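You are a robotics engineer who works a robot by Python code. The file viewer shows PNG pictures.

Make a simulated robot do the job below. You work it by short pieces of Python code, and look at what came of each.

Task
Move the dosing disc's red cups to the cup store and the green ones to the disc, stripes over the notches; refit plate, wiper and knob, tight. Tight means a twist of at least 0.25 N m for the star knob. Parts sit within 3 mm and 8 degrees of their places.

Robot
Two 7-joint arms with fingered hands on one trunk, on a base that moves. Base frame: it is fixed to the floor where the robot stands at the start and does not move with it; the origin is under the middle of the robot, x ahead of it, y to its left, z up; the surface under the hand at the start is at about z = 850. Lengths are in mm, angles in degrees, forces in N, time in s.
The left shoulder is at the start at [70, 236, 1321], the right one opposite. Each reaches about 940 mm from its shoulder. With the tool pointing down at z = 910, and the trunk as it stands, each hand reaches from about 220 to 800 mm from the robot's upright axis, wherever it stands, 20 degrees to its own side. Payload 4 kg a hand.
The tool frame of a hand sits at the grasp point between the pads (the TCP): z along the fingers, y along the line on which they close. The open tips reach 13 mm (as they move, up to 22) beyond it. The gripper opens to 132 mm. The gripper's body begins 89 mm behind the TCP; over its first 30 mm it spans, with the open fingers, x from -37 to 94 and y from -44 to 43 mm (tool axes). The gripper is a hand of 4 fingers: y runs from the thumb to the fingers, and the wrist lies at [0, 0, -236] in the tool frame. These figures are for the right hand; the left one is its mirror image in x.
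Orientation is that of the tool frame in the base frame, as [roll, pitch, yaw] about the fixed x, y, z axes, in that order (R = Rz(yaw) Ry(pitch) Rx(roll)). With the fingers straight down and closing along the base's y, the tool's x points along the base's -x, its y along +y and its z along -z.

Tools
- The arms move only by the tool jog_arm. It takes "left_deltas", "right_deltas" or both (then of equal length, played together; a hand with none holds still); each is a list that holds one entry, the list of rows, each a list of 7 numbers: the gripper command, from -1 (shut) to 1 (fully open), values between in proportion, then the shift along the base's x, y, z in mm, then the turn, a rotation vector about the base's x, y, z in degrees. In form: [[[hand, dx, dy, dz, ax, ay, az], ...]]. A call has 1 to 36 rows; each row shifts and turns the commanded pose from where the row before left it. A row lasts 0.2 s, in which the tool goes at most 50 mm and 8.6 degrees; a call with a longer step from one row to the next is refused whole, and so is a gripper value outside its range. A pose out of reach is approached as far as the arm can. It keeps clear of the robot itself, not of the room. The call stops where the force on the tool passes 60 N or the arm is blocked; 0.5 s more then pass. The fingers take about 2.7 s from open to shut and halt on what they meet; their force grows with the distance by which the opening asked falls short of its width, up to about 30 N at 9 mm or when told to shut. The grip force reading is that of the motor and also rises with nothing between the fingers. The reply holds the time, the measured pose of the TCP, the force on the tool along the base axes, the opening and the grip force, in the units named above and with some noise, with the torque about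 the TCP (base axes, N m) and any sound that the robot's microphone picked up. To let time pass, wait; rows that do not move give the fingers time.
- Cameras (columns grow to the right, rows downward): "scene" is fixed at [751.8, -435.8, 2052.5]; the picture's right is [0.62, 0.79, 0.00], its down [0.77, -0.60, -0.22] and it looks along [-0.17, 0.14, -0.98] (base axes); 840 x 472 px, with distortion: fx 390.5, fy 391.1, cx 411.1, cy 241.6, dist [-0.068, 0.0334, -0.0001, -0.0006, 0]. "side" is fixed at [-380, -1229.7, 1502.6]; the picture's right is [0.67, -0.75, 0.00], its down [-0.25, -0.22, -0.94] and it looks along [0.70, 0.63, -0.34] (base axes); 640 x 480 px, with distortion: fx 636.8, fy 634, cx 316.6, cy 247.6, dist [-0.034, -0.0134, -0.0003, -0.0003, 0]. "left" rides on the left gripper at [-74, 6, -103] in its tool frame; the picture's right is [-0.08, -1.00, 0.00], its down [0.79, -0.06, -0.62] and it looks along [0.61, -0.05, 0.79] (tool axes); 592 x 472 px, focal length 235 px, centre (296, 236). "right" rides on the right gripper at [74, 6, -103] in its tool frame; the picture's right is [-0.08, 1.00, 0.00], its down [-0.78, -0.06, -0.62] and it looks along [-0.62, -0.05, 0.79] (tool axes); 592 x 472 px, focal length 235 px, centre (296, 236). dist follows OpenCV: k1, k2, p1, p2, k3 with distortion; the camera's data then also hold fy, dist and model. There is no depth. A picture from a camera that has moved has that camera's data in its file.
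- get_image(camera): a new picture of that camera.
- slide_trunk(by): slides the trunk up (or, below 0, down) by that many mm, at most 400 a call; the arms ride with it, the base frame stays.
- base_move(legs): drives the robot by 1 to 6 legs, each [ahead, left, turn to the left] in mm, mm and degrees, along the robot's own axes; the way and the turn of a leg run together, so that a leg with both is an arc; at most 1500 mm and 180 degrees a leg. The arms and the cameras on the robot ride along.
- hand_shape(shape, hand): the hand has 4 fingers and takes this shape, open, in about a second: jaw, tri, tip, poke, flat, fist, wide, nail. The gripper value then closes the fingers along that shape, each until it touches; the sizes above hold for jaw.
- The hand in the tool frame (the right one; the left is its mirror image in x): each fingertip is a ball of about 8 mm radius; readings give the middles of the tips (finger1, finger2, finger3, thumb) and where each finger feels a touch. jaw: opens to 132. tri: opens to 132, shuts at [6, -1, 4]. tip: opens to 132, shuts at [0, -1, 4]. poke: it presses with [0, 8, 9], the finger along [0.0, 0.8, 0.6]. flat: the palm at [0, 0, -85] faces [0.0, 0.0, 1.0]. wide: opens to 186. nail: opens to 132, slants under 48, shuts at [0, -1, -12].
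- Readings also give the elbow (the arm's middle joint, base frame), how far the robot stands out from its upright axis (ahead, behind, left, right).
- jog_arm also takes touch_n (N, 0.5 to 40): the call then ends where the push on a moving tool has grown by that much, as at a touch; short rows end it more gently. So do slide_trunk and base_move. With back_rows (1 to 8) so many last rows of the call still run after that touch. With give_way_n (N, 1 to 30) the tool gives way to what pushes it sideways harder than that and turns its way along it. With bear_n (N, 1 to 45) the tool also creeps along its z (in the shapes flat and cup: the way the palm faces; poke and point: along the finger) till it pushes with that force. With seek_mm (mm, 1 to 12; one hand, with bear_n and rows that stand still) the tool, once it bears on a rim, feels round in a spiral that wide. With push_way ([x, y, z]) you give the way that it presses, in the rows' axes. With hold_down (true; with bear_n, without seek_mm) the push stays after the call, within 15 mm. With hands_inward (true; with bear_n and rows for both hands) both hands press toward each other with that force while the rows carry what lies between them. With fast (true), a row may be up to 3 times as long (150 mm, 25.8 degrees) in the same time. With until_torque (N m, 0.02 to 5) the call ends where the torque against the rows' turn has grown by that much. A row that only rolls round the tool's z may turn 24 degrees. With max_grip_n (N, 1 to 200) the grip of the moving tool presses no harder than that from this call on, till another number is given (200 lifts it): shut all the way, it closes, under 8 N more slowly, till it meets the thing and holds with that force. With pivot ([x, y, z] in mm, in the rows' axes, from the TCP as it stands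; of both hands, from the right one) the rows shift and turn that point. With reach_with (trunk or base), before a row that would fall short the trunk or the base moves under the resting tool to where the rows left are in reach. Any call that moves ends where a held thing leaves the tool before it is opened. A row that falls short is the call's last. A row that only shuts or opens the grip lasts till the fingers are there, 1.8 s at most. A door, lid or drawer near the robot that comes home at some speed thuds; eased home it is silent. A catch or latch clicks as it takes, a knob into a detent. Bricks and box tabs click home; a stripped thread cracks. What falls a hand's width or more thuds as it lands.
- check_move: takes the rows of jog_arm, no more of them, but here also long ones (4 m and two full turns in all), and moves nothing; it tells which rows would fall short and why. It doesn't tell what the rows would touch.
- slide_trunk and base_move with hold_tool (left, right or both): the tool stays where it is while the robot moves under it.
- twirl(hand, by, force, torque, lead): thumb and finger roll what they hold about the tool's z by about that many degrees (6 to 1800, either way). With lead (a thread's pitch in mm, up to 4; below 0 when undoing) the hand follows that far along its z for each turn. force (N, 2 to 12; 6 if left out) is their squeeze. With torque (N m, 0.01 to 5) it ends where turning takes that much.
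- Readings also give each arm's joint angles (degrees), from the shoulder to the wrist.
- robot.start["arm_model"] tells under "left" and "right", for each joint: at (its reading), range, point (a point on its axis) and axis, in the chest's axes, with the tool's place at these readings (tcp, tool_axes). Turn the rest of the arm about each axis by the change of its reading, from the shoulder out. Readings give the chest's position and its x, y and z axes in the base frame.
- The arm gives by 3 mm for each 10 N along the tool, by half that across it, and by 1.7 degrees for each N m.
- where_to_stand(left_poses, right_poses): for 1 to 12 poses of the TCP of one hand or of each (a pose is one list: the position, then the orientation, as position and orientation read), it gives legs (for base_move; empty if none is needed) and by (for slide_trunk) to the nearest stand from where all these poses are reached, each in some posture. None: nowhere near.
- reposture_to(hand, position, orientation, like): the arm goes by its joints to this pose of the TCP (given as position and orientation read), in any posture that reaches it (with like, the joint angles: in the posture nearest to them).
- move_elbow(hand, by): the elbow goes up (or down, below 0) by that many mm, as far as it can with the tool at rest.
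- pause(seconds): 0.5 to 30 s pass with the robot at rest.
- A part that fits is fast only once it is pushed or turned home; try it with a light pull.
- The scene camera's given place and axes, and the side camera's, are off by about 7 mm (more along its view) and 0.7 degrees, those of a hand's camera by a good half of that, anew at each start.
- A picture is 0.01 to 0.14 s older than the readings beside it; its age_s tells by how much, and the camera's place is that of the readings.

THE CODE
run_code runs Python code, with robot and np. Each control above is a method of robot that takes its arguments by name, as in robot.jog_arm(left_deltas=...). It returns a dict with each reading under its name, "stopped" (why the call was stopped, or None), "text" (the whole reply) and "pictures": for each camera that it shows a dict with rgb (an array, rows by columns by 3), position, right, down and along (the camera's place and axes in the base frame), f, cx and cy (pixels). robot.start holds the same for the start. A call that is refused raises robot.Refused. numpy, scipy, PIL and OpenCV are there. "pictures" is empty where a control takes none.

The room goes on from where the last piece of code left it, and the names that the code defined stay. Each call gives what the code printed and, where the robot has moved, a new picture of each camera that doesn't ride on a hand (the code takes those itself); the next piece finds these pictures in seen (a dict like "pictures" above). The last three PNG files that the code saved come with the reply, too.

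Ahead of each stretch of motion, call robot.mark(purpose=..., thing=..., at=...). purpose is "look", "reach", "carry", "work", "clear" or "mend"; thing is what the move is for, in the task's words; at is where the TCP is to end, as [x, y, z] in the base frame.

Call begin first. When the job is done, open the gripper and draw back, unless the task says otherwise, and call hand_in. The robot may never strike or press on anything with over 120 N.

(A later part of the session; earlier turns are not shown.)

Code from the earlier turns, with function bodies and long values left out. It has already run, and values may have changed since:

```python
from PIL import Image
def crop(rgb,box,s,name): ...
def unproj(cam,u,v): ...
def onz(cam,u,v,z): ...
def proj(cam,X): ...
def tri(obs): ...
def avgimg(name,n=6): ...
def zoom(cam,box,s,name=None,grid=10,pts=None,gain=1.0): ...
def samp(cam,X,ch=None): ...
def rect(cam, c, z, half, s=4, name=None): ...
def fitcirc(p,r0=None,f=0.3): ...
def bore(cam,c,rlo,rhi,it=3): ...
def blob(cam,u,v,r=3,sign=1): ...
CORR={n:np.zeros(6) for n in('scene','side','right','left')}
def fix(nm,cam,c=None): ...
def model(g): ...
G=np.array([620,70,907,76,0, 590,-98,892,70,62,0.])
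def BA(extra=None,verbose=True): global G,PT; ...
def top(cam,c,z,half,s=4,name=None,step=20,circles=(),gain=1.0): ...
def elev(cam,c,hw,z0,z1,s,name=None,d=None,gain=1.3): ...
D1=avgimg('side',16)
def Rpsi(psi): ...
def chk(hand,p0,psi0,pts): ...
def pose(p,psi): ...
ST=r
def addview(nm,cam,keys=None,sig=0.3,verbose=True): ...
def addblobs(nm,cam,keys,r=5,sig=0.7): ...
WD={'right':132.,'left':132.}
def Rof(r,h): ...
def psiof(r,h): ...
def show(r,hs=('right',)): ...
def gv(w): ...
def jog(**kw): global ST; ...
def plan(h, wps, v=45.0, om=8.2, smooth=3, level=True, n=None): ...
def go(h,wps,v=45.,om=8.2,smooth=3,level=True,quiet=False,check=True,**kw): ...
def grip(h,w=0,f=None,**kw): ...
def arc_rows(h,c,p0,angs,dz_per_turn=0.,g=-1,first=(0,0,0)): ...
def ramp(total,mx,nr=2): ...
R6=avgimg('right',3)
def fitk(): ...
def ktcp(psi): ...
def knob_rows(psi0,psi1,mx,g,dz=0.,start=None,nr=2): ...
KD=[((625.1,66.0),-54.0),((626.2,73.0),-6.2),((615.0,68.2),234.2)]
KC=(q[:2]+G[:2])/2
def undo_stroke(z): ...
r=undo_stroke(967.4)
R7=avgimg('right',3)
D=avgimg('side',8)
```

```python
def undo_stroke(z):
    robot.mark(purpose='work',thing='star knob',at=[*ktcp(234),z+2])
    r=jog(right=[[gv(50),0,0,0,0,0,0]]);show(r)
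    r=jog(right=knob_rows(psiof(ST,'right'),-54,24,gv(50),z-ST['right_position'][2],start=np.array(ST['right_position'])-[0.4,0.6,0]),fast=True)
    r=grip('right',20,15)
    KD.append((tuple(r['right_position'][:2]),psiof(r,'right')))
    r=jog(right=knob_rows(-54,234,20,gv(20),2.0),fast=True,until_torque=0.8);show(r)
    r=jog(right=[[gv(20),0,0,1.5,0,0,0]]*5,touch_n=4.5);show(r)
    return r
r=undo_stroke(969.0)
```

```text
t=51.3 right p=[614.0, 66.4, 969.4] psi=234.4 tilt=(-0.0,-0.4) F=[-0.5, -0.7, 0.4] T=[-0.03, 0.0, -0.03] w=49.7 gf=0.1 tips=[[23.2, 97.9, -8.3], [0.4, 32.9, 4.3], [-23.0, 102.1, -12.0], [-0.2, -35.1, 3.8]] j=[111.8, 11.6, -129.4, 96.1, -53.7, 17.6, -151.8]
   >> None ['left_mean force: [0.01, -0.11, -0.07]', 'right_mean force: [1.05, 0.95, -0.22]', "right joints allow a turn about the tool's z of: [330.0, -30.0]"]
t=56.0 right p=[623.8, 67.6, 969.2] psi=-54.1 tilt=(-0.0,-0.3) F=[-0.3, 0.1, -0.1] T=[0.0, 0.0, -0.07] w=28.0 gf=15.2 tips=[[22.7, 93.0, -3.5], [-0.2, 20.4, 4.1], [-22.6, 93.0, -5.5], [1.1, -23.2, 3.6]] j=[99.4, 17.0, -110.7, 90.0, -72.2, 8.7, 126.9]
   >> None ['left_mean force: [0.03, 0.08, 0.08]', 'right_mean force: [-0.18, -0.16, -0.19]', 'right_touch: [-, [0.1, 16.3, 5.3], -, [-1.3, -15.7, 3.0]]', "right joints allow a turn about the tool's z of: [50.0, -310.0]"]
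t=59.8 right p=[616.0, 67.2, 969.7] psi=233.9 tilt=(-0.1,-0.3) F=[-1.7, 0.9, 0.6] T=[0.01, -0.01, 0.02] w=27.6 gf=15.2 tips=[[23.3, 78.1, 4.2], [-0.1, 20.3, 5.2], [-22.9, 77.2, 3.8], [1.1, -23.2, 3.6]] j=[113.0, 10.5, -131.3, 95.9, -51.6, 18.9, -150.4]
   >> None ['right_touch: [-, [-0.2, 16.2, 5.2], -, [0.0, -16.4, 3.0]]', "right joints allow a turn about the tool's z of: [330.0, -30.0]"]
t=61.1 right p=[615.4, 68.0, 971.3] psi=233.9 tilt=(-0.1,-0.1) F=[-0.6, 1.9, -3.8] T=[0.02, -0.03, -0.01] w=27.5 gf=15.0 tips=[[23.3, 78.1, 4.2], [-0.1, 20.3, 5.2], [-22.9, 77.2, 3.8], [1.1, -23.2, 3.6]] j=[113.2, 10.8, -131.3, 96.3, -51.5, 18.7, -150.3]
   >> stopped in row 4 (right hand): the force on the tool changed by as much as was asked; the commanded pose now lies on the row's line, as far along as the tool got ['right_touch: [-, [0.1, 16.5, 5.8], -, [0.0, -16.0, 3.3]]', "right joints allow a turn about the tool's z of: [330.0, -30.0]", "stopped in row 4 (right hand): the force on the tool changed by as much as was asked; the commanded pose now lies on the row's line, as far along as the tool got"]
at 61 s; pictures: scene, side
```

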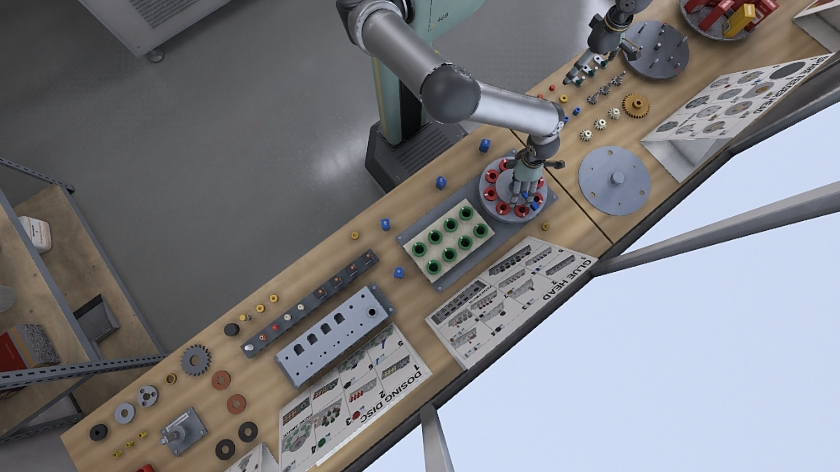

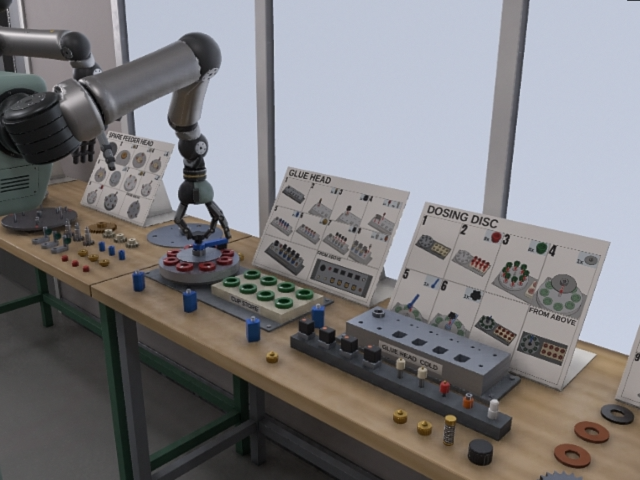

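```python
Dn=avgimg('side',12)
ims=[elev(fix('side',c),KC,35,910,990,8,gain=1.6) for c in (D1,D,Dn)]
Image.fromarray(np.hstack(ims)).save('a.png')
R8=avgimg('right',3)
a=top(fix('right',R7),KC,969.5,40,10,step=10,circles=[(*KC,22),(*KC,17),(*KC,0.5)],gain=1.8)
b=top(fix('right',R8),KC,969.5,40,10,step=10,circles=[(*KC,22),(*KC,17),(*KC,0.5)],gain=1.8)
Image.fromarray(np.hstack([a,b])).save('b.png')
```

```text
at 61 s; pictures: a.png, b.png
```

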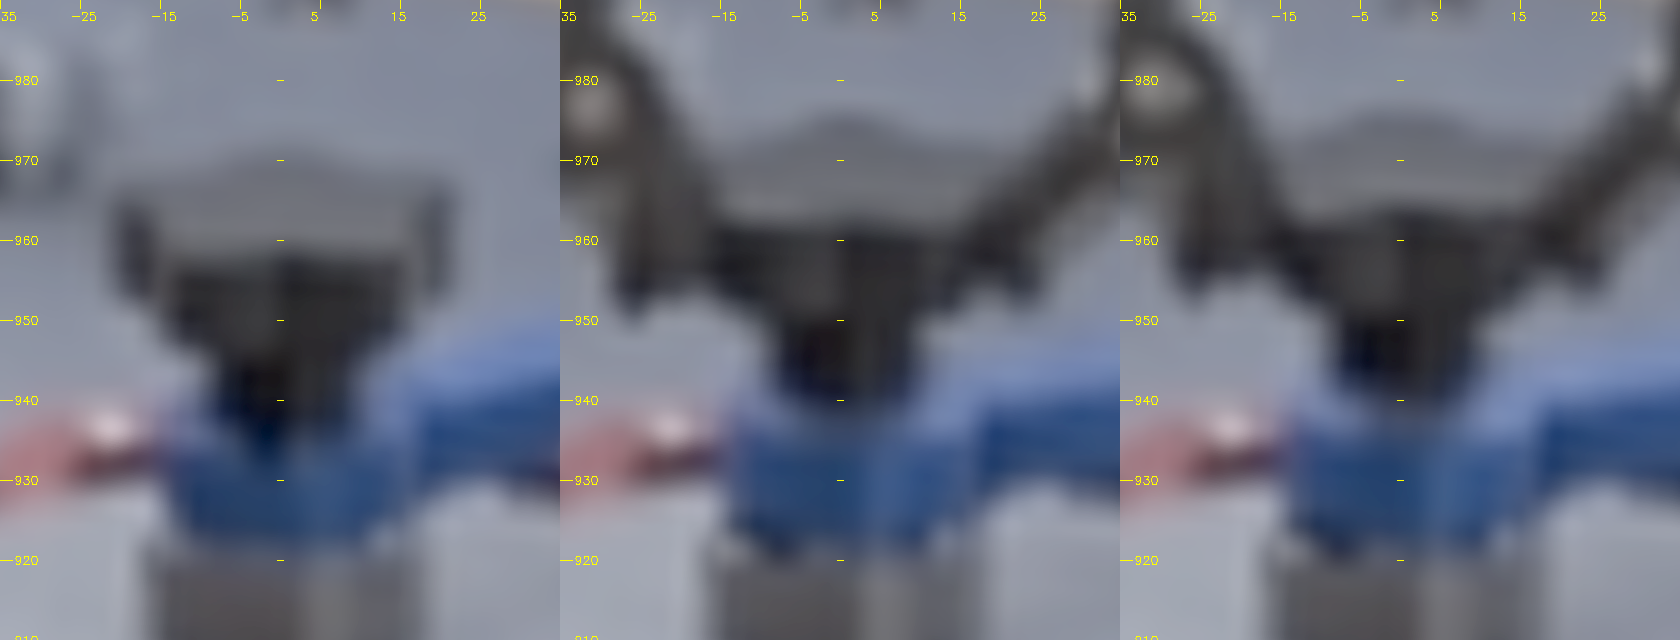

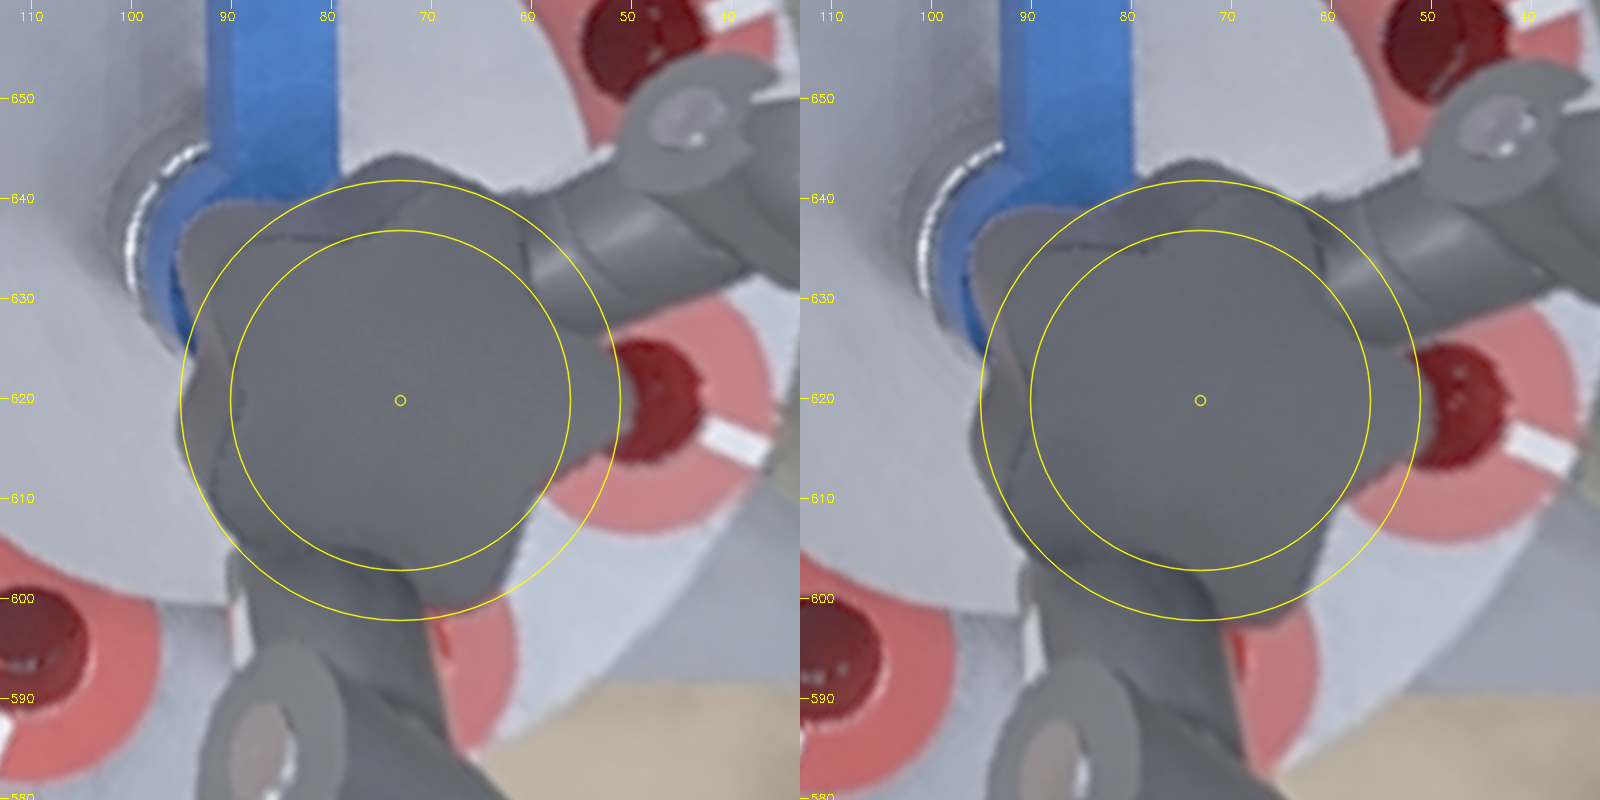

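```python
NST=5;z=970.0
for i in range(2):
    r=undo_stroke(z);NST+=1;z+=1.05
    if not r['stopped']: break
print(NST)
Dn2=avgimg('side',12)
ims=[elev(fix('side',c),KC,35,910,990,8,gain=1.6) for c in (D1,Dn,Dn2)]
Image.fromarray(np.hstack(ims)).save('a.png')
```

```text
t=63.2 right p=[614.7, 65.8, 971.1] psi=233.7 tilt=(0.2,-0.1) F=[-0.2, 1.0, -0.5] T=[0.03, 0.0, -0.01] w=50.2 gf=0.0 tips=[[23.2, 98.5, -8.8], [-0.5, 33.2, 5.3], [-23.4, 98.6, -9.1], [-0.1, -34.3, 3.6]] j=[113.2, 10.8, -131.3, 96.2, -51.5, 18.7, -150.4]
   >> None ['left_mean force: [-0.06, 0.05, 0.13]', 'right_mean force: [0.0, 0.7, -0.56]', "right joints allow a turn about the tool's z of: [330.0, -30.0]"]
t=67.7 right p=[624.9, 66.7, 969.9] psi=-53.6 tilt=(0.1,-0.1) F=[0.6, -2.1, 0.1] T=[0.03, 0.01, 0.0] w=29.5 gf=6.9 tips=[[23.2, 91.1, -3.1], [-0.4, 20.0, 3.5], [-23.6, 90.9, -3.1], [0.0, -24.1, 2.3]] j=[101.2, 16.4, -112.9, 90.4, -70.2, 10.3, 127.3]
   >> None ['left_mean force: [0.03, 0.03, -0.07]', 'right_mean force: [-0.51, -0.62, -0.18]', 'right_touch: [-, [1.7, 14.7, 4.1], -, [1.7, -17.6, 3.0]]', "right joints allow a turn about the tool's z of: [50.0, -310.0]"]
t=71.6 right p=[616.7, 70.7, 970.8] psi=234.4 tilt=(0.1,-0.4) F=[-1.3, -2.2, 0.6] T=[0.02, -0.01, -0.01] w=28.1 gf=15.2 tips=[[23.1, 77.0, 3.5], [-0.4, 20.0, 3.5], [-22.9, 77.8, 4.3], [0.1, -21.4, 3.1]] j=[112.9, 10.3, -130.9, 95.6, -52.2, 18.9, -150.9]
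   >> None ['right_touch: [-, [0.5, 15.8, 5.0], -, [0.1, -15.6, 3.1]]', "right joints allow a turn about the tool's z of: [330.0, -30.0]"]
t=72.9 right p=[617.2, 68.5, 978.7] psi=234.2 tilt=(0.1,-0.4) F=[-0.2, -0.6, 0.1] T=[0.0, 0.0, 0.01] w=27.7 gf=7.1 tips=[[23.1, 77.0, 3.5], [-0.4, 20.0, 3.5], [-22.9, 77.8, 4.3], [-0.1, -22.9, 3.1]] j=[113.7, 10.6, -130.5, 96.0, -52.5, 19.4, -150.8]
   >> None ['right_touch: [-, [-1.0, 15.4, 4.1], -, [-0.3, -16.9, 3.4]]', "right joints allow a turn about the tool's z of: [330.0, -30.0]"]
6
at 73 s; pictures: scene, side, a.png
```

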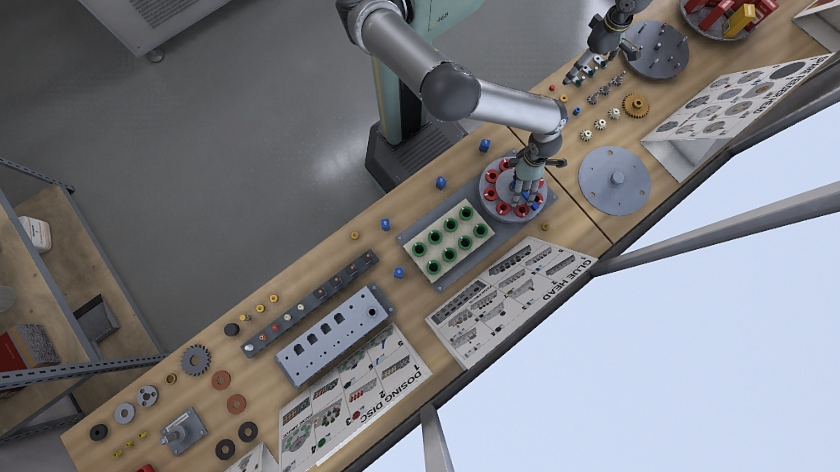

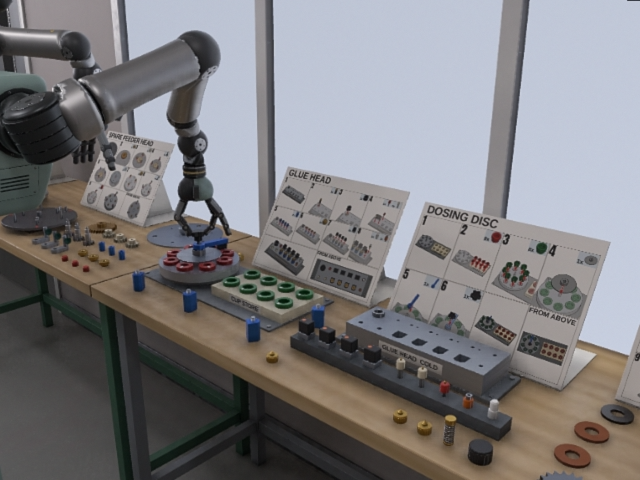

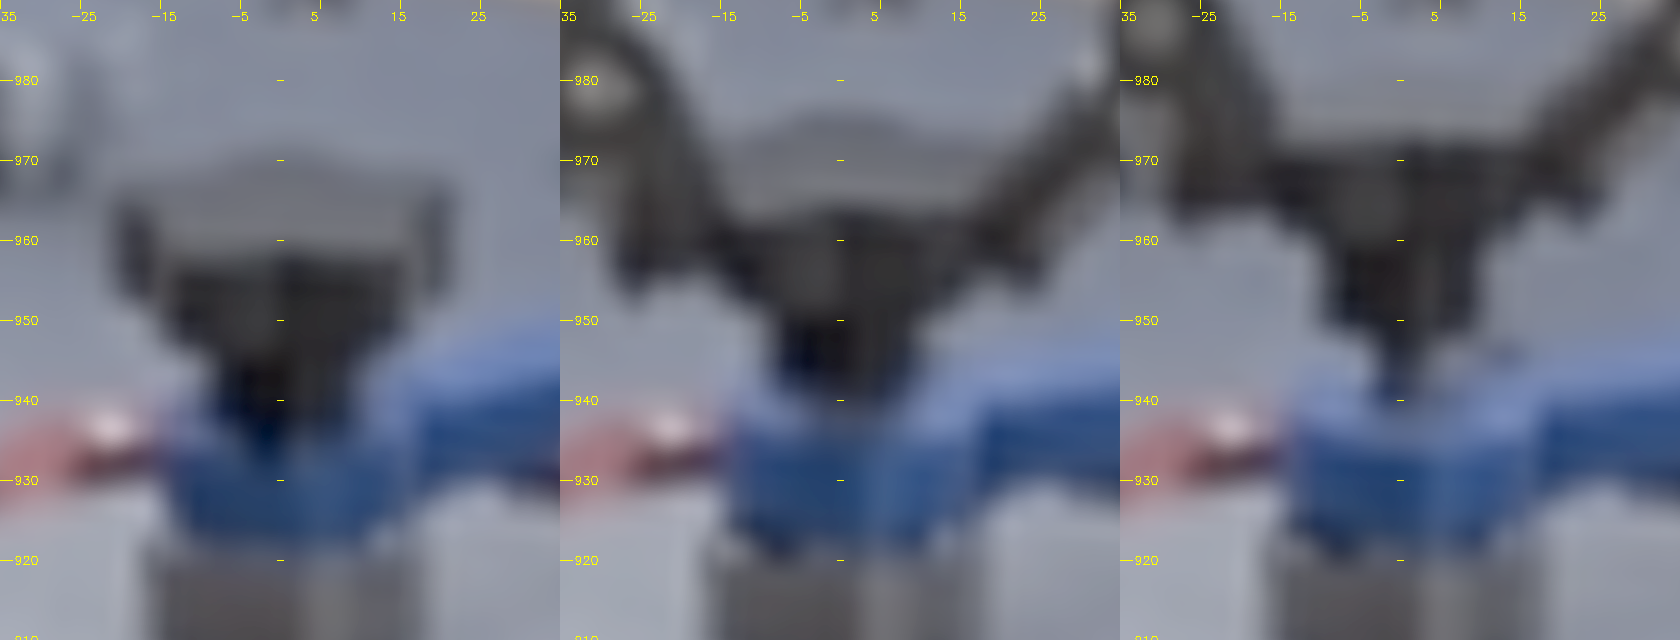

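```python
RK0=avgimg('right',3);STK0=ST
robot.mark(purpose='carry',thing='star knob',at=[445,10,875])
p=np.array(ST['right_position'])
r=jog(right=[[gv(20),0,0,d,0,0,0] for d in (4,6,8,10,8)]);show(r)
Dn3=avgimg('side',12)
ims=[elev(fix('side',c),KC,35,910,1030,7,gain=1.6) for c in (Dn2,Dn3)]
Image.fromarray(np.hstack(ims)).save('a.png')
RK1=avgimg('right',3)
zoom(RK1,(200,80,400,280),5,'b.png',gain=1.4);
```

```text
t=74.2 right p=[616.6, 69.9, 1016.7] psi=234.2 tilt=(0.1,-0.4) F=[0.1, -1.0, -0.5] T=[0.02, 0.01, -0.01] w=27.7 gf=7.2 tips=[[23.1, 77.0, 3.5], [-0.4, 20.0, 3.5], [-22.9, 77.8, 4.3], [-0.1, -22.9, 3.1]] j=[117.6, 11.6, -128.8, 97.2, -54.7, 22.7, -150.8]
   >> None ['right_touch: [-, [0.0, 14.9, 3.7], -, [0.3, -16.7, 3.4]]', "right joints allow a turn about the tool's z of: [330.0, -30.0]"]
at 74 s; pictures: scene, side, a.png, b.png
```

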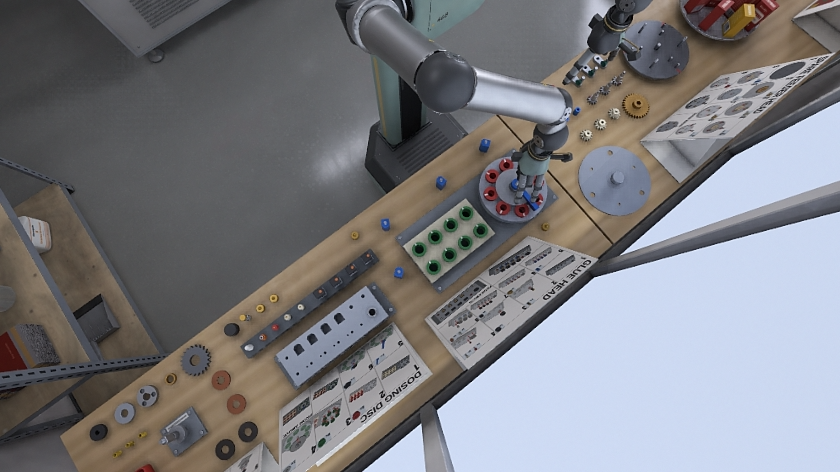

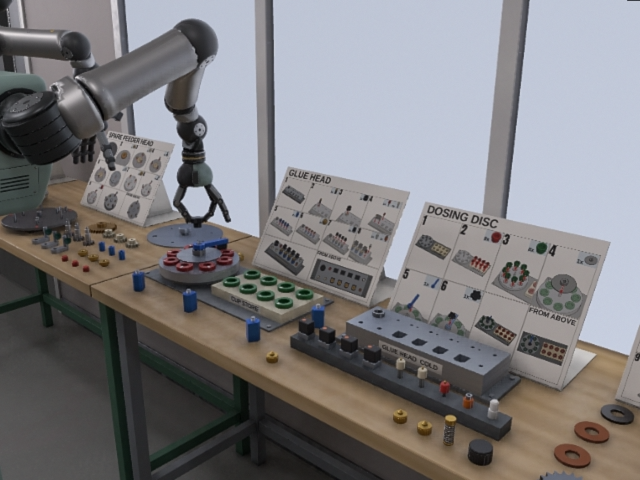

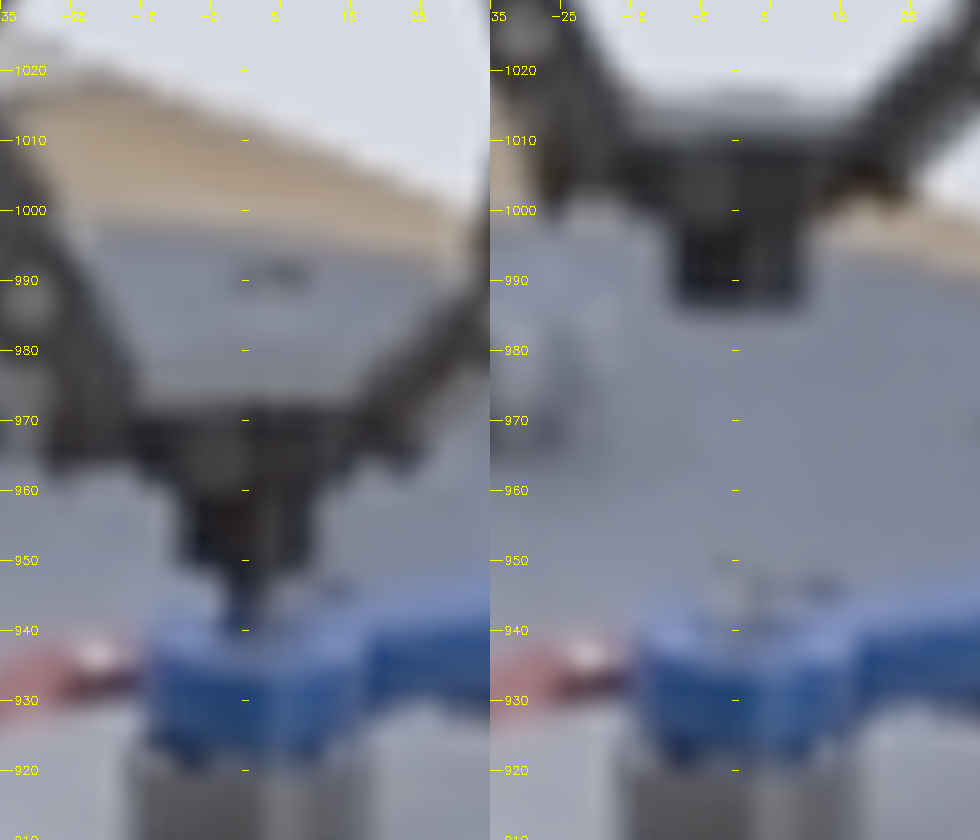

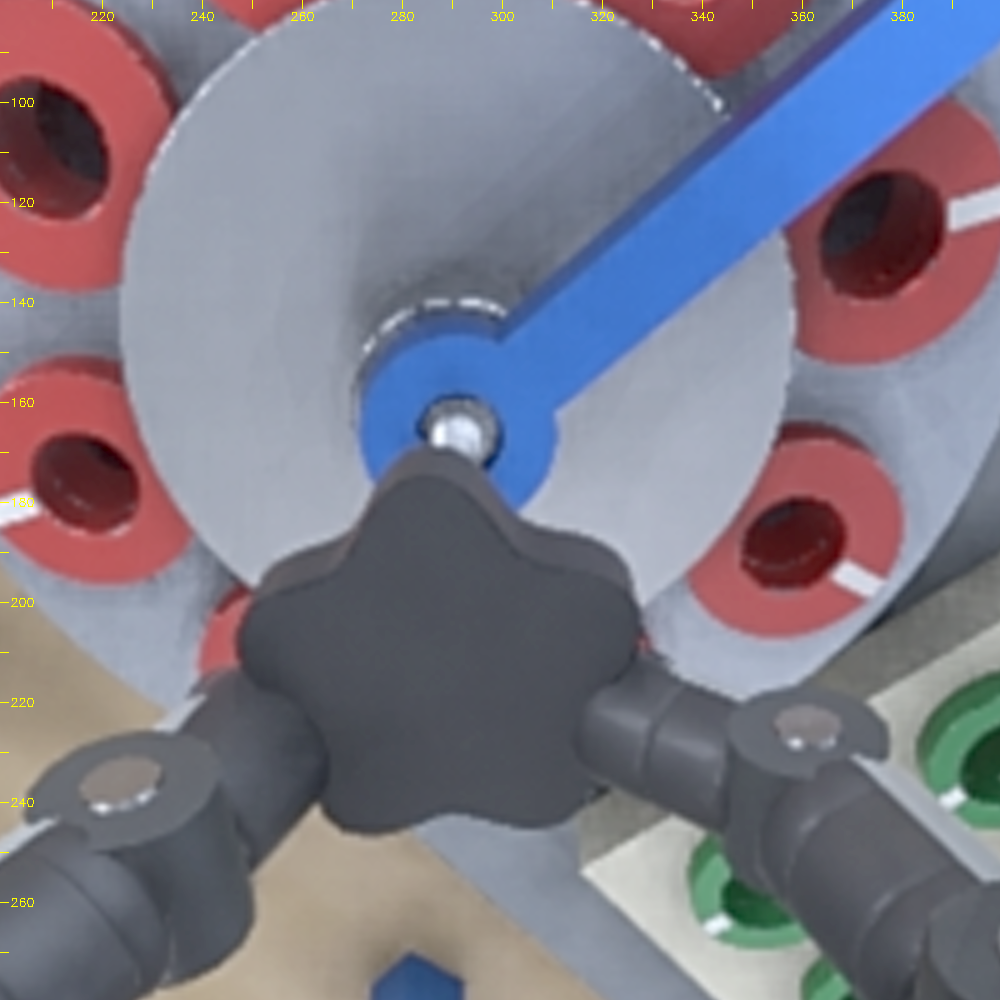

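```python
addview('right',RK1);BA(verbose=False);print(G.round(2),CORR['right'].round(2))
def pad(a,n,front=0):
    z=np.zeros(7);z[0]=a[-1,0];f=np.zeros(7);f[0]=a[0,0]
    return np.array([f]*front+list(a)+[z]*(n-len(a)-front))
def go2(wr,wl,front_l=0,front_r=0,**kw):
    a=plan('right',wr);b=plan('left',wl);n=max(len(a)+front_r,len(b)+front_l)
    a=pad(a,n,front_r);b=pad(b,n,front_l)
    t=robot.check_move(right_deltas=[a.tolist()],left_deltas=[b.tolist()])['text']
    if 'every row' not in t: raise RuntimeError(t)
    r=jog(right=a,left=b,**kw);show(r,('right','left'));return r
KT=np.array([447.,10.])
WD['right']=20
robot.mark(purpose='carry',thing='star knob',at=[*KT,880])
r=go2([((500,20,990),130,20),((*KT,930),90,20),((*KT,890),90,20,15)],
      [((600,230,1080),120,60),((672,71.5,1010),180,34)])
L2=avgimg('left',4);zoom(L2,(0,0,592,472),2.3,'a.png',grid=20)
```

```text
right [('d0', [0.7, -0.2], np.float64(10.3)), ('d3', [0.6, -0.8], np.float64(10.4)), ('d5', [1.0, -0.5], np.float64(10.4)), ('d6', [0.9, -0.5], np.float64(10.4)), ('d7', [0.8, -0.4], np.float64(10.4)), ('s4', [0.8, -0.8], np.float64(13.7))]
[620.05  72.48 905.75  76.02  -0.43 588.77 -94.18 889.79  69.73  62.04  -0.44] [ 3.23 -1.5  -3.88  0.13 -0.01 -0.13]
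t=80.2 right p=[447.1, 9.9, 889.4] psi=89.9 tilt=(0.2,-0.0) F=[0.3, -0.4, -0.1] T=[0.0, -0.01, 0.0] w=24.2 gf=6.7 tips=[[23.6, 78.1, 4.0], [-0.2, 19.3, 5.2], [-22.9, 77.8, 4.3], [-0.4, -20.9, 3.1]] j=[94.6, 28.6, -120.9, 125.2, -63.9, -13.1, 2.7]
t=80.2 left p=[672.8, 73.1, 1011.2] psi=180.0 tilt=(-0.3,-0.2) F=[0.3, 0.8, 0.1] T=[-0.03, -0.01, 0.0] w=35.6 gf=0.0 tips=[[-22.4, 25.0, 4.7], [-0.3, 25.3, 4.6], [23.4, 25.1, 4.9], [-0.3, -26.6, 3.2]] j=[102.1, -9.2, -114.2, 58.2, -73.4, 23.9, 68.2]
   >> None ['right_touch: [-, [0.4, 14.5, 5.7], -, [0.4, -17.1, 3.0]]', "left joints allow a turn about the tool's z of: [270.0, -110.0]", "right joints allow a turn about the tool's z of: [170.0, -180.0]"]
at 80 s; pictures: scene, side, a.png
```

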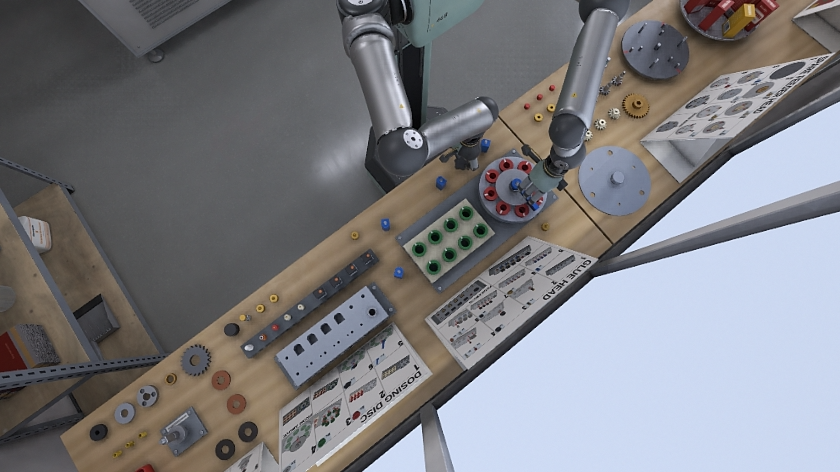

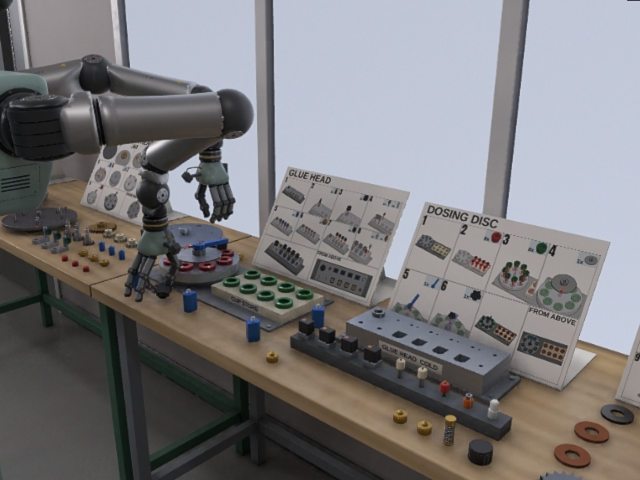

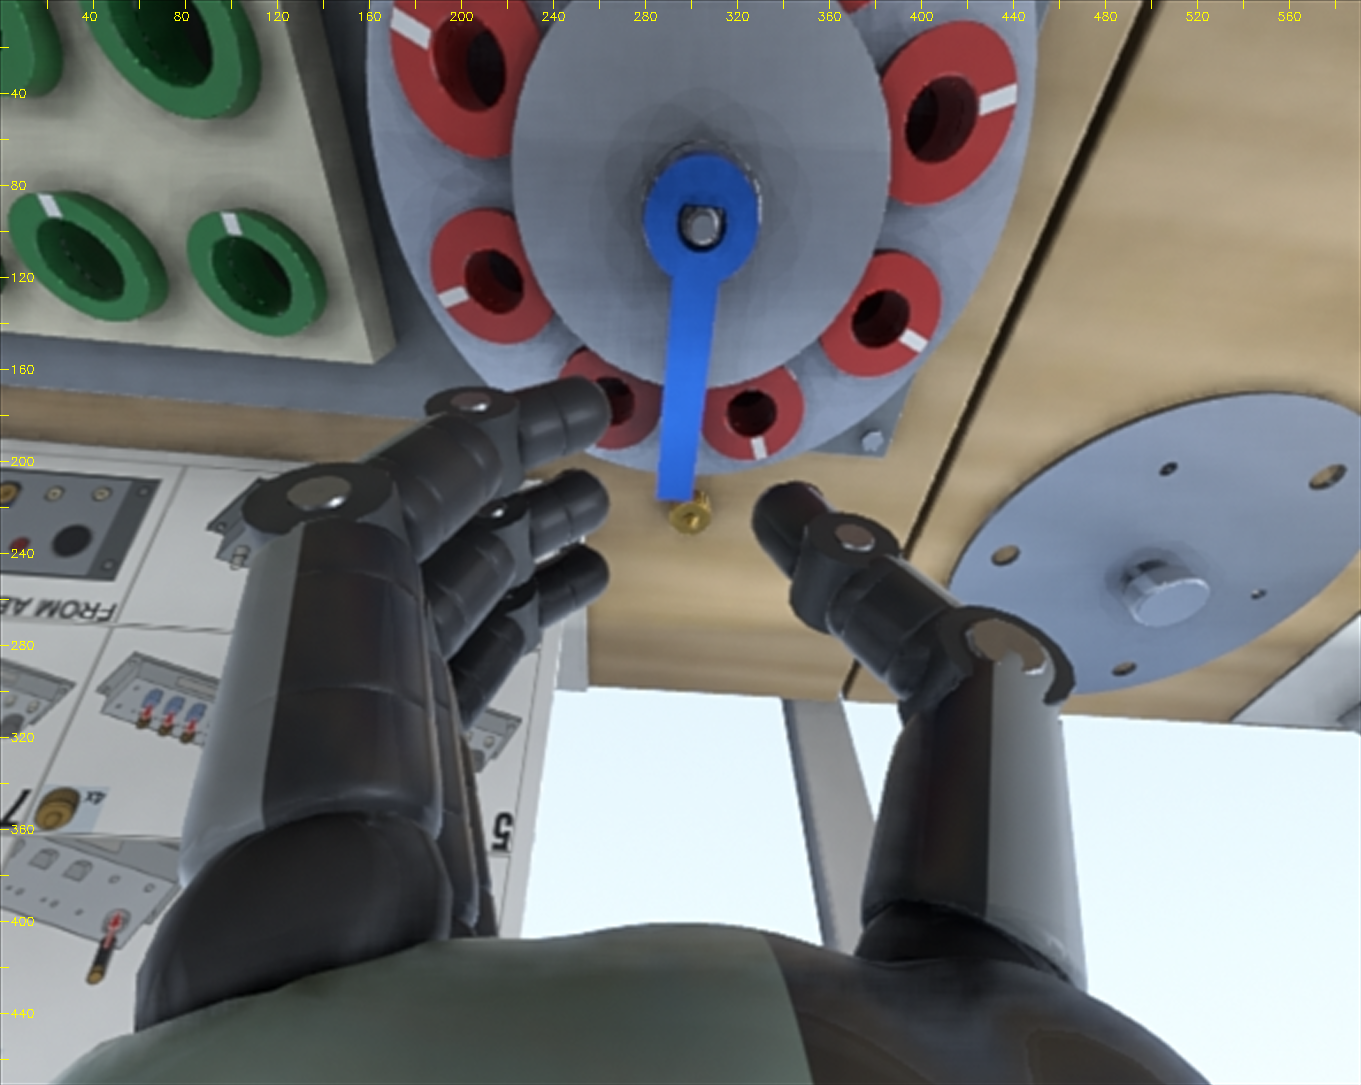

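```python
RK2=avgimg('right',3)
Image.fromarray(np.hstack([zoom(RK1,(220,150,370,280),5,gain=1.4),zoom(RK2,(220,150,370,280),5,gain=1.4)])).save('a.png')
Dn=avgimg('side',12);elev(fix('side',Dn),KT,50,840,930,8,'b.png',gain=1.6);
```

```text
at 80 s; pictures: a.png, b.png
```

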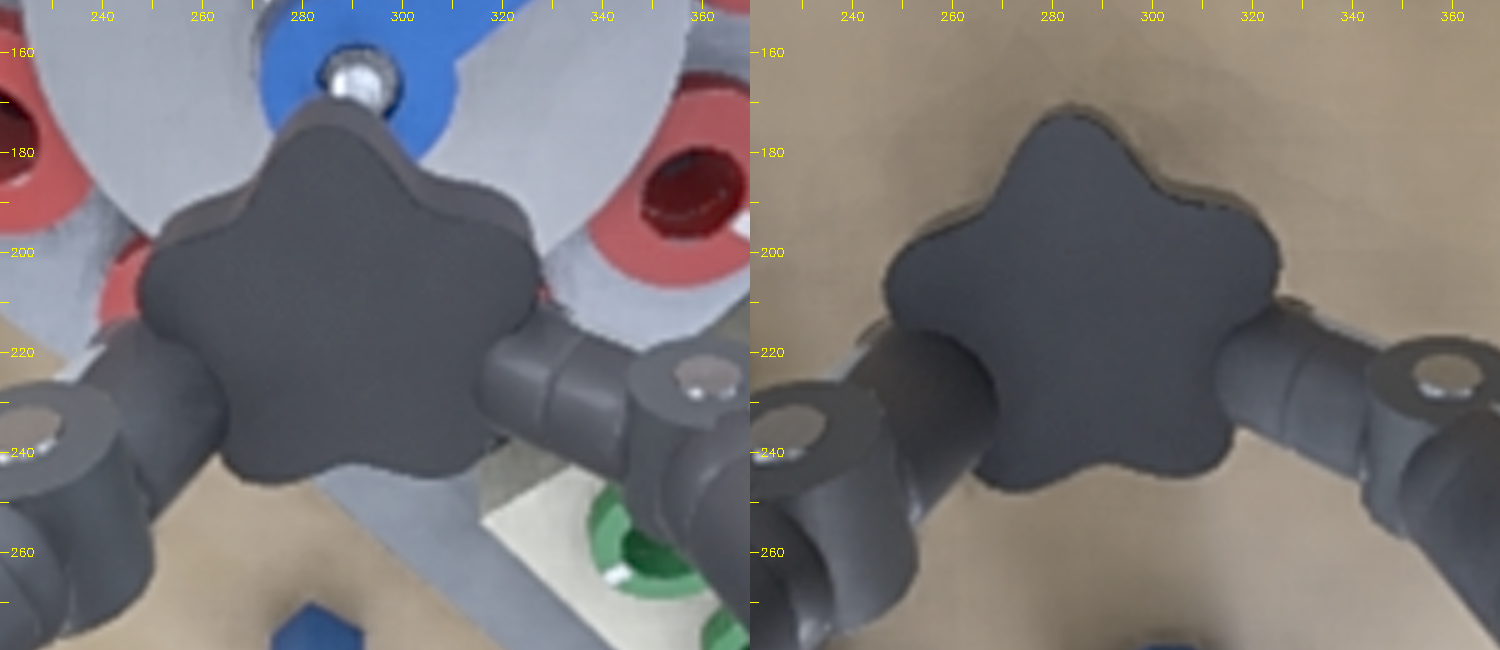

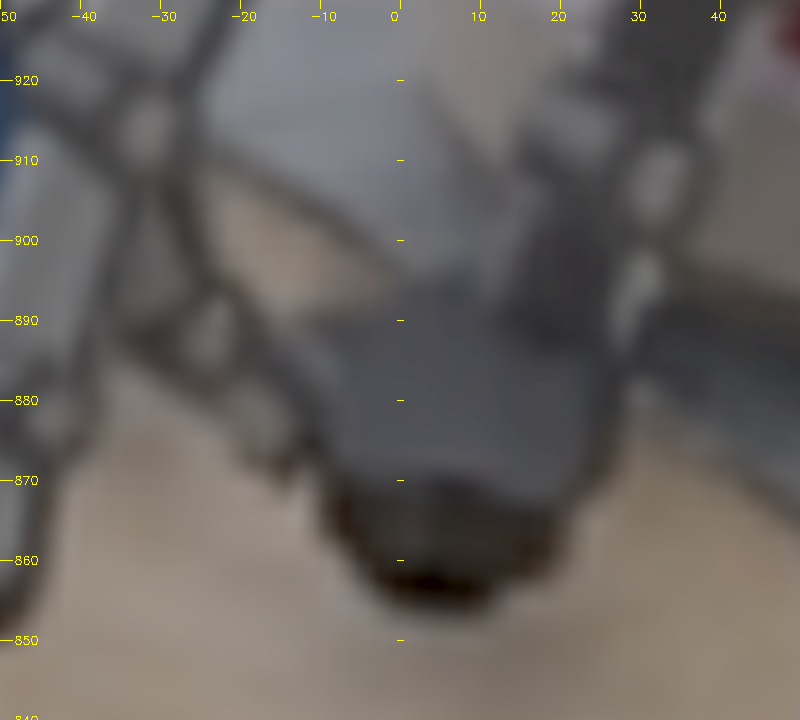

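```python
robot.mark(purpose='carry',thing='star knob',at=[*KT,880])
r=jog(right=[[gv(20),0,0,-0.5,a,0,0] for a in (-3,-5.5,-5.5,-5)]);show(r)
RK3=avgimg('right',3)
zoom(RK3,(220,150,370,280),5,'a.png',gain=1.4)
Dn=avgimg('side',12);elev(fix('side',Dn),KT,50,840,930,8,'b.png',gain=1.6);
```

```text
t=81.6 right p=[447.7, 9.0, 888.4] psi=90.0 tilt=(0.2,-18.7) F=[0.7, -0.5, 0.3] T=[0.02, 0.01, 0.0] w=24.1 gf=6.3 tips=[[23.6, 78.1, 4.0], [-0.2, 19.3, 5.2], [-22.9, 77.8, 4.3], [-0.4, -20.9, 3.1]] j=[97.1, 6.8, -125.0, 116.5, -74.5, -3.1, 16.9]
   >> None ['right_touch: [-, [-0.2, 15.1, 5.0], -, [0.5, -17.2, 3.0]]', "right joints allow a turn about the tool's z of: [150.0, -190.0]"]
at 82 s; pictures: scene, side, a.png, b.png
```

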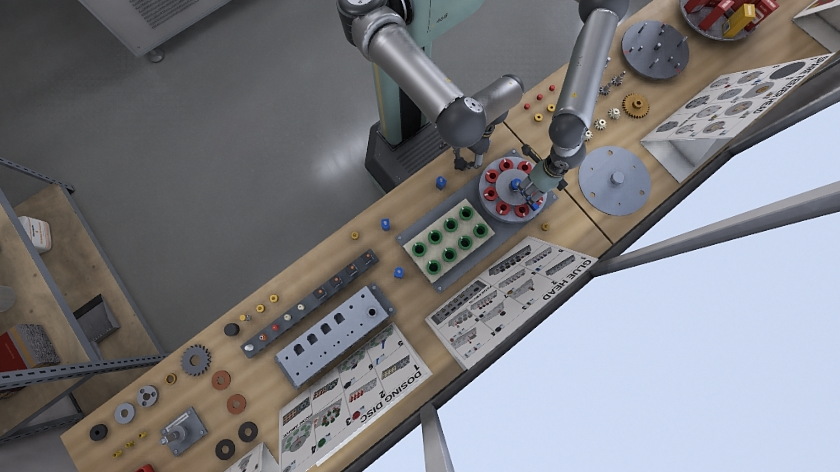

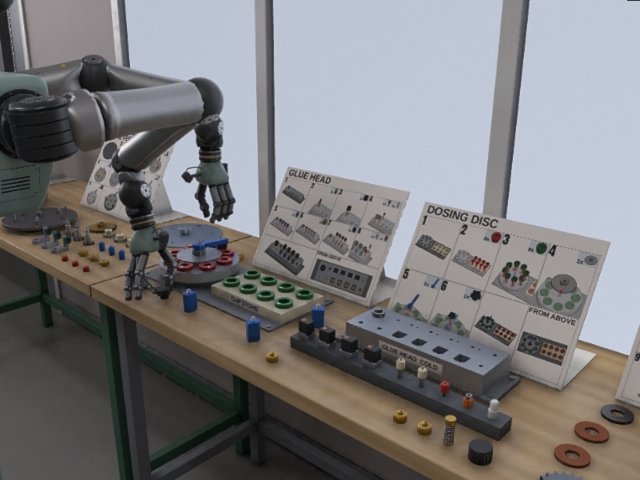

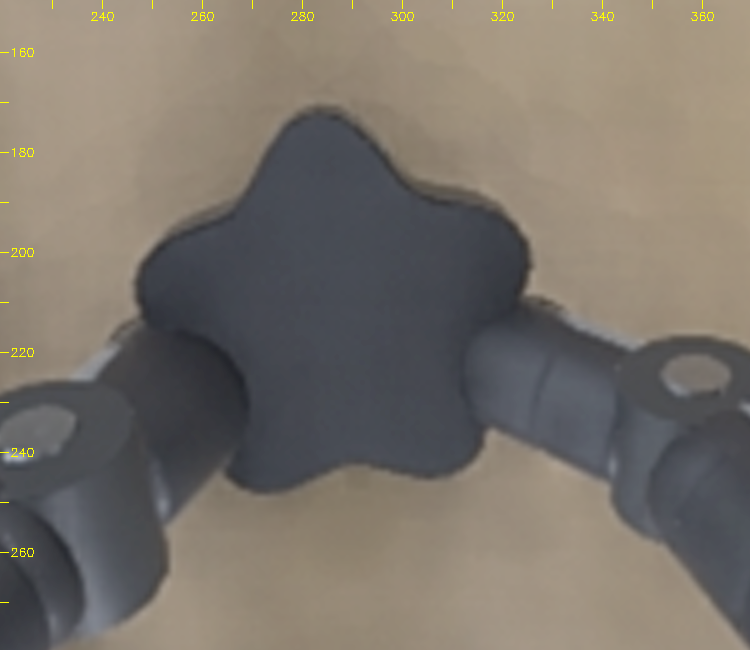

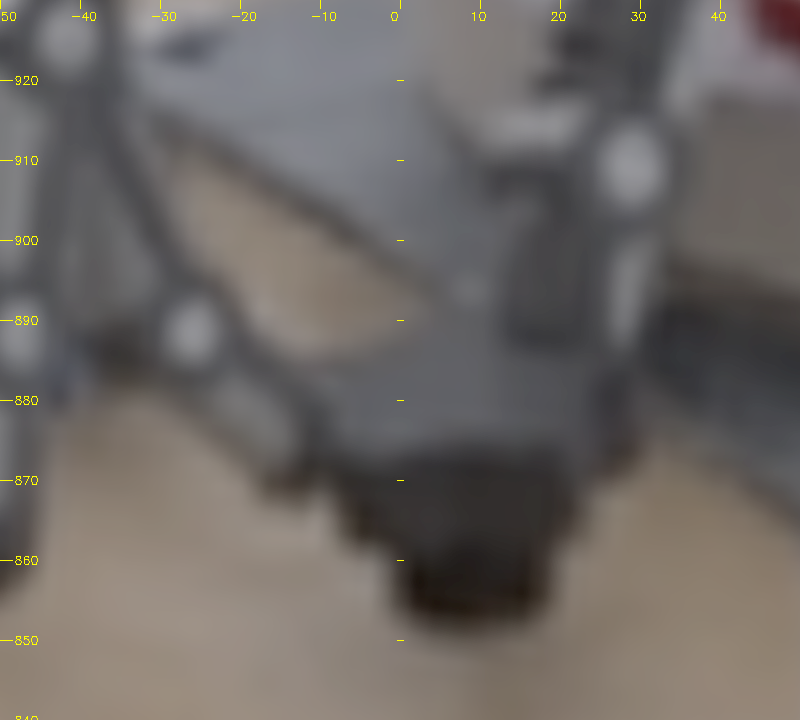

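```python
r=jog(right=[[gv(20),0,0,-1.5,0,0,0]]*8,touch_n=2.0);show(r)
RK4=avgimg('right',3)
zoom(RK4,(220,150,370,280),5,'a.png',gain=1.4)
Dn=avgimg('side',12);elev(fix('side',Dn),KT,50,840,930,8,'b.png',gain=1.6);
```

```text
t=83.8 right p=[447.3, 10.2, 878.3] psi=90.1 tilt=(0.2,-18.6) F=[-0.1, -0.6, 0.0] T=[-0.01, 0.01, -0.07] w=24.9 gf=6.5 tips=[[23.6, 78.1, 4.0], [-0.2, 19.3, 5.2], [-22.9, 77.8, 4.3], [-0.4, -20.9, 3.1]] j=[96.0, 6.6, -125.7, 115.7, -74.1, -4.2, 16.6]
   >> stopped in row 8 (right hand): the force on the tool changed by as much as was asked; the commanded pose now lies on the row's line, as far along as the tool got ['right_touch: [-, [0.2, 14.8, 5.7], -, [0.1, -16.9, 2.8]]', "right joints allow a turn about the tool's z of: [150.0, -190.0]", "stopped in row 8 (right hand): the force on the tool changed by as much as was asked; the commanded pose now lies on the row's line, as far along as the tool got"]
at 84 s; pictures: scene, side, a.png, b.png
```

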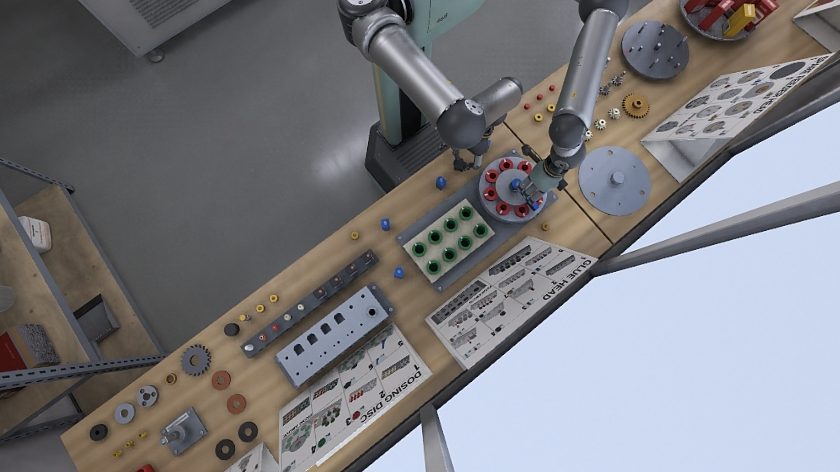

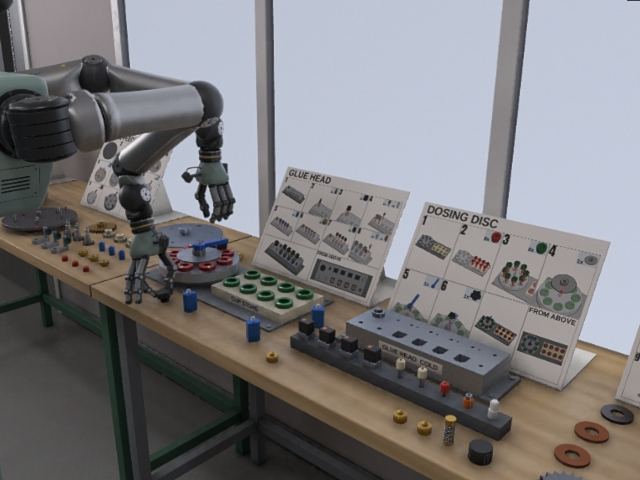

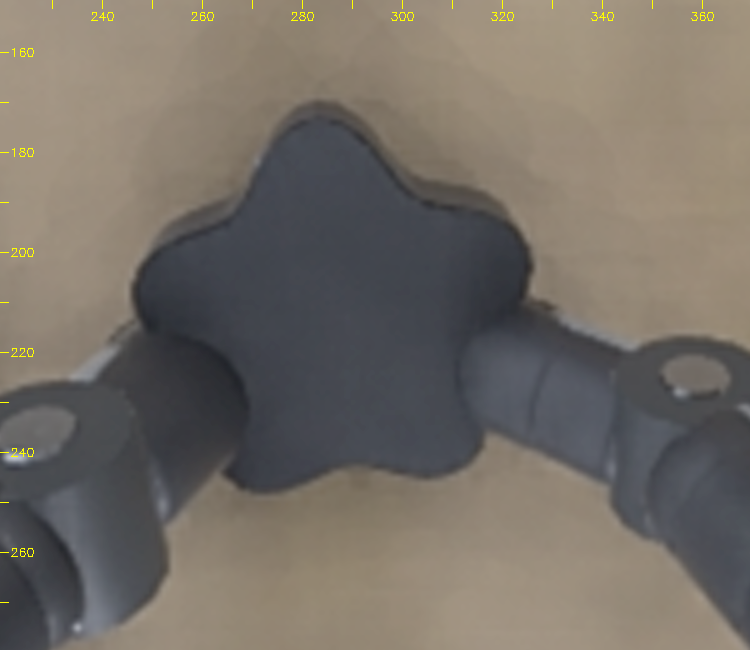

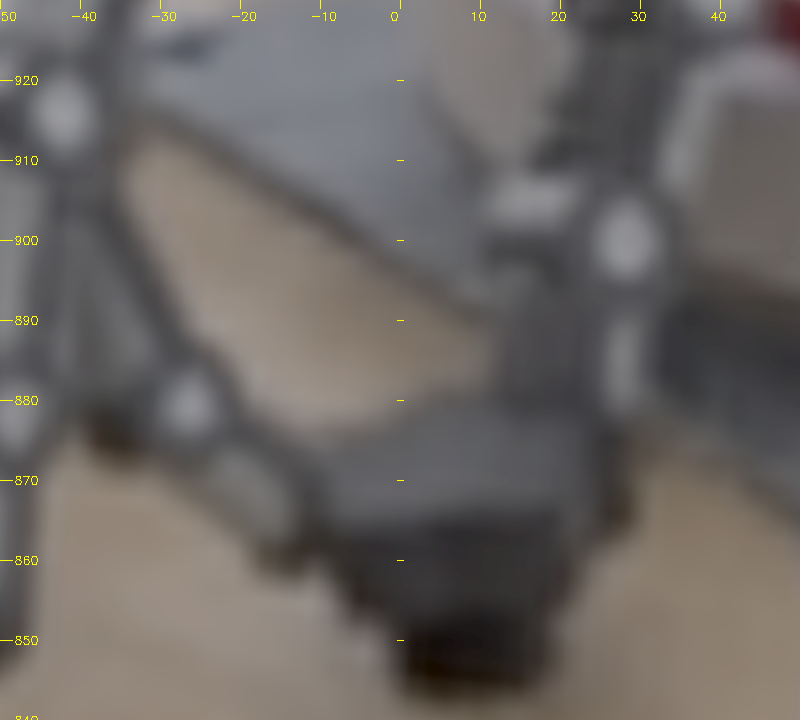

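```python
robot.mark(purpose='clear',thing='star knob',at=[447,10,960])
r=grip('right',54)
RK5=avgimg('right',3)
addview('left',L2);BA(verbose=False);print(G.round(2),CORR['right'].round(2),CORR['left'].round(2))
Lf=fix('left',L2)
a=top(Lf,(660,72.5),938,(70,30),8,step=10,circles=[(*G[:2],15),(*G[:2],6.5),(*G[:2],0.5)])
b=top(fix('right',RK1),(660,72.5),938,(70,30),8,step=10,circles=[(*G[:2],15),(*G[:2],6.5),(*G[:2],0.5)])
c=top(fix('right',R6),(660,72.5),938,(70,30),8,step=10,circles=[(*G[:2],15),(*G[:2],6.5),(*G[:2],0.5)])
Image.fromarray(np.hstack([a,b,c])).save('a.png')
zoom(RK5,(220,150,370,280),5,'b.png',gain=1.4);
```

```text
t=85.5 right p=[447.3, 10.2, 878.3] psi=90.1 tilt=(0.2,-18.6) F=[-0.1, 0.2, 0.0] T=[-0.04, -0.01, -0.01] w=53.5 gf=0.1 tips=[[23.2, 102.6, -12.3], [0.0, 35.1, 5.0], [-23.2, 104.1, -11.7], [0.0, -36.3, 3.1]] j=[96.0, 6.6, -125.7, 115.7, -74.1, -4.2, 16.6]
   >> None ['left_mean force: [-0.03, -0.16, -0.02]', 'right_mean force: [0.04, 0.18, 0.29]', "right joints allow a turn about the tool's z of: [150.0, -190.0]"]
left [('d2', [-0.5, 0.7], np.float64(10.5)), ('d3', [0.1, 0.8], np.float64(10.4)), ('d5', [0.1, 2.0], np.float64(10.3)), ('d6', [-0.2, 2.2], np.float64(10.4)), ('d7', [-0.6, 2.1], np.float64(10.5)), ('s4', [0.6, -0.5], np.float64(14.0)), ('s5', [0.7, -1.2], np.float64(14.0))]
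[619.97  72.66 906.22  76.16  -0.42 588.69 -94.2  890.29  69.83  62.07  -0.43] [ 3.19 -1.24 -4.66  0.12 -0.   -0.14] [-1.09 -0.51  1.13 -0.06  0.34 -0.15]
at 85 s; pictures: scene, side, a.png, b.png
```

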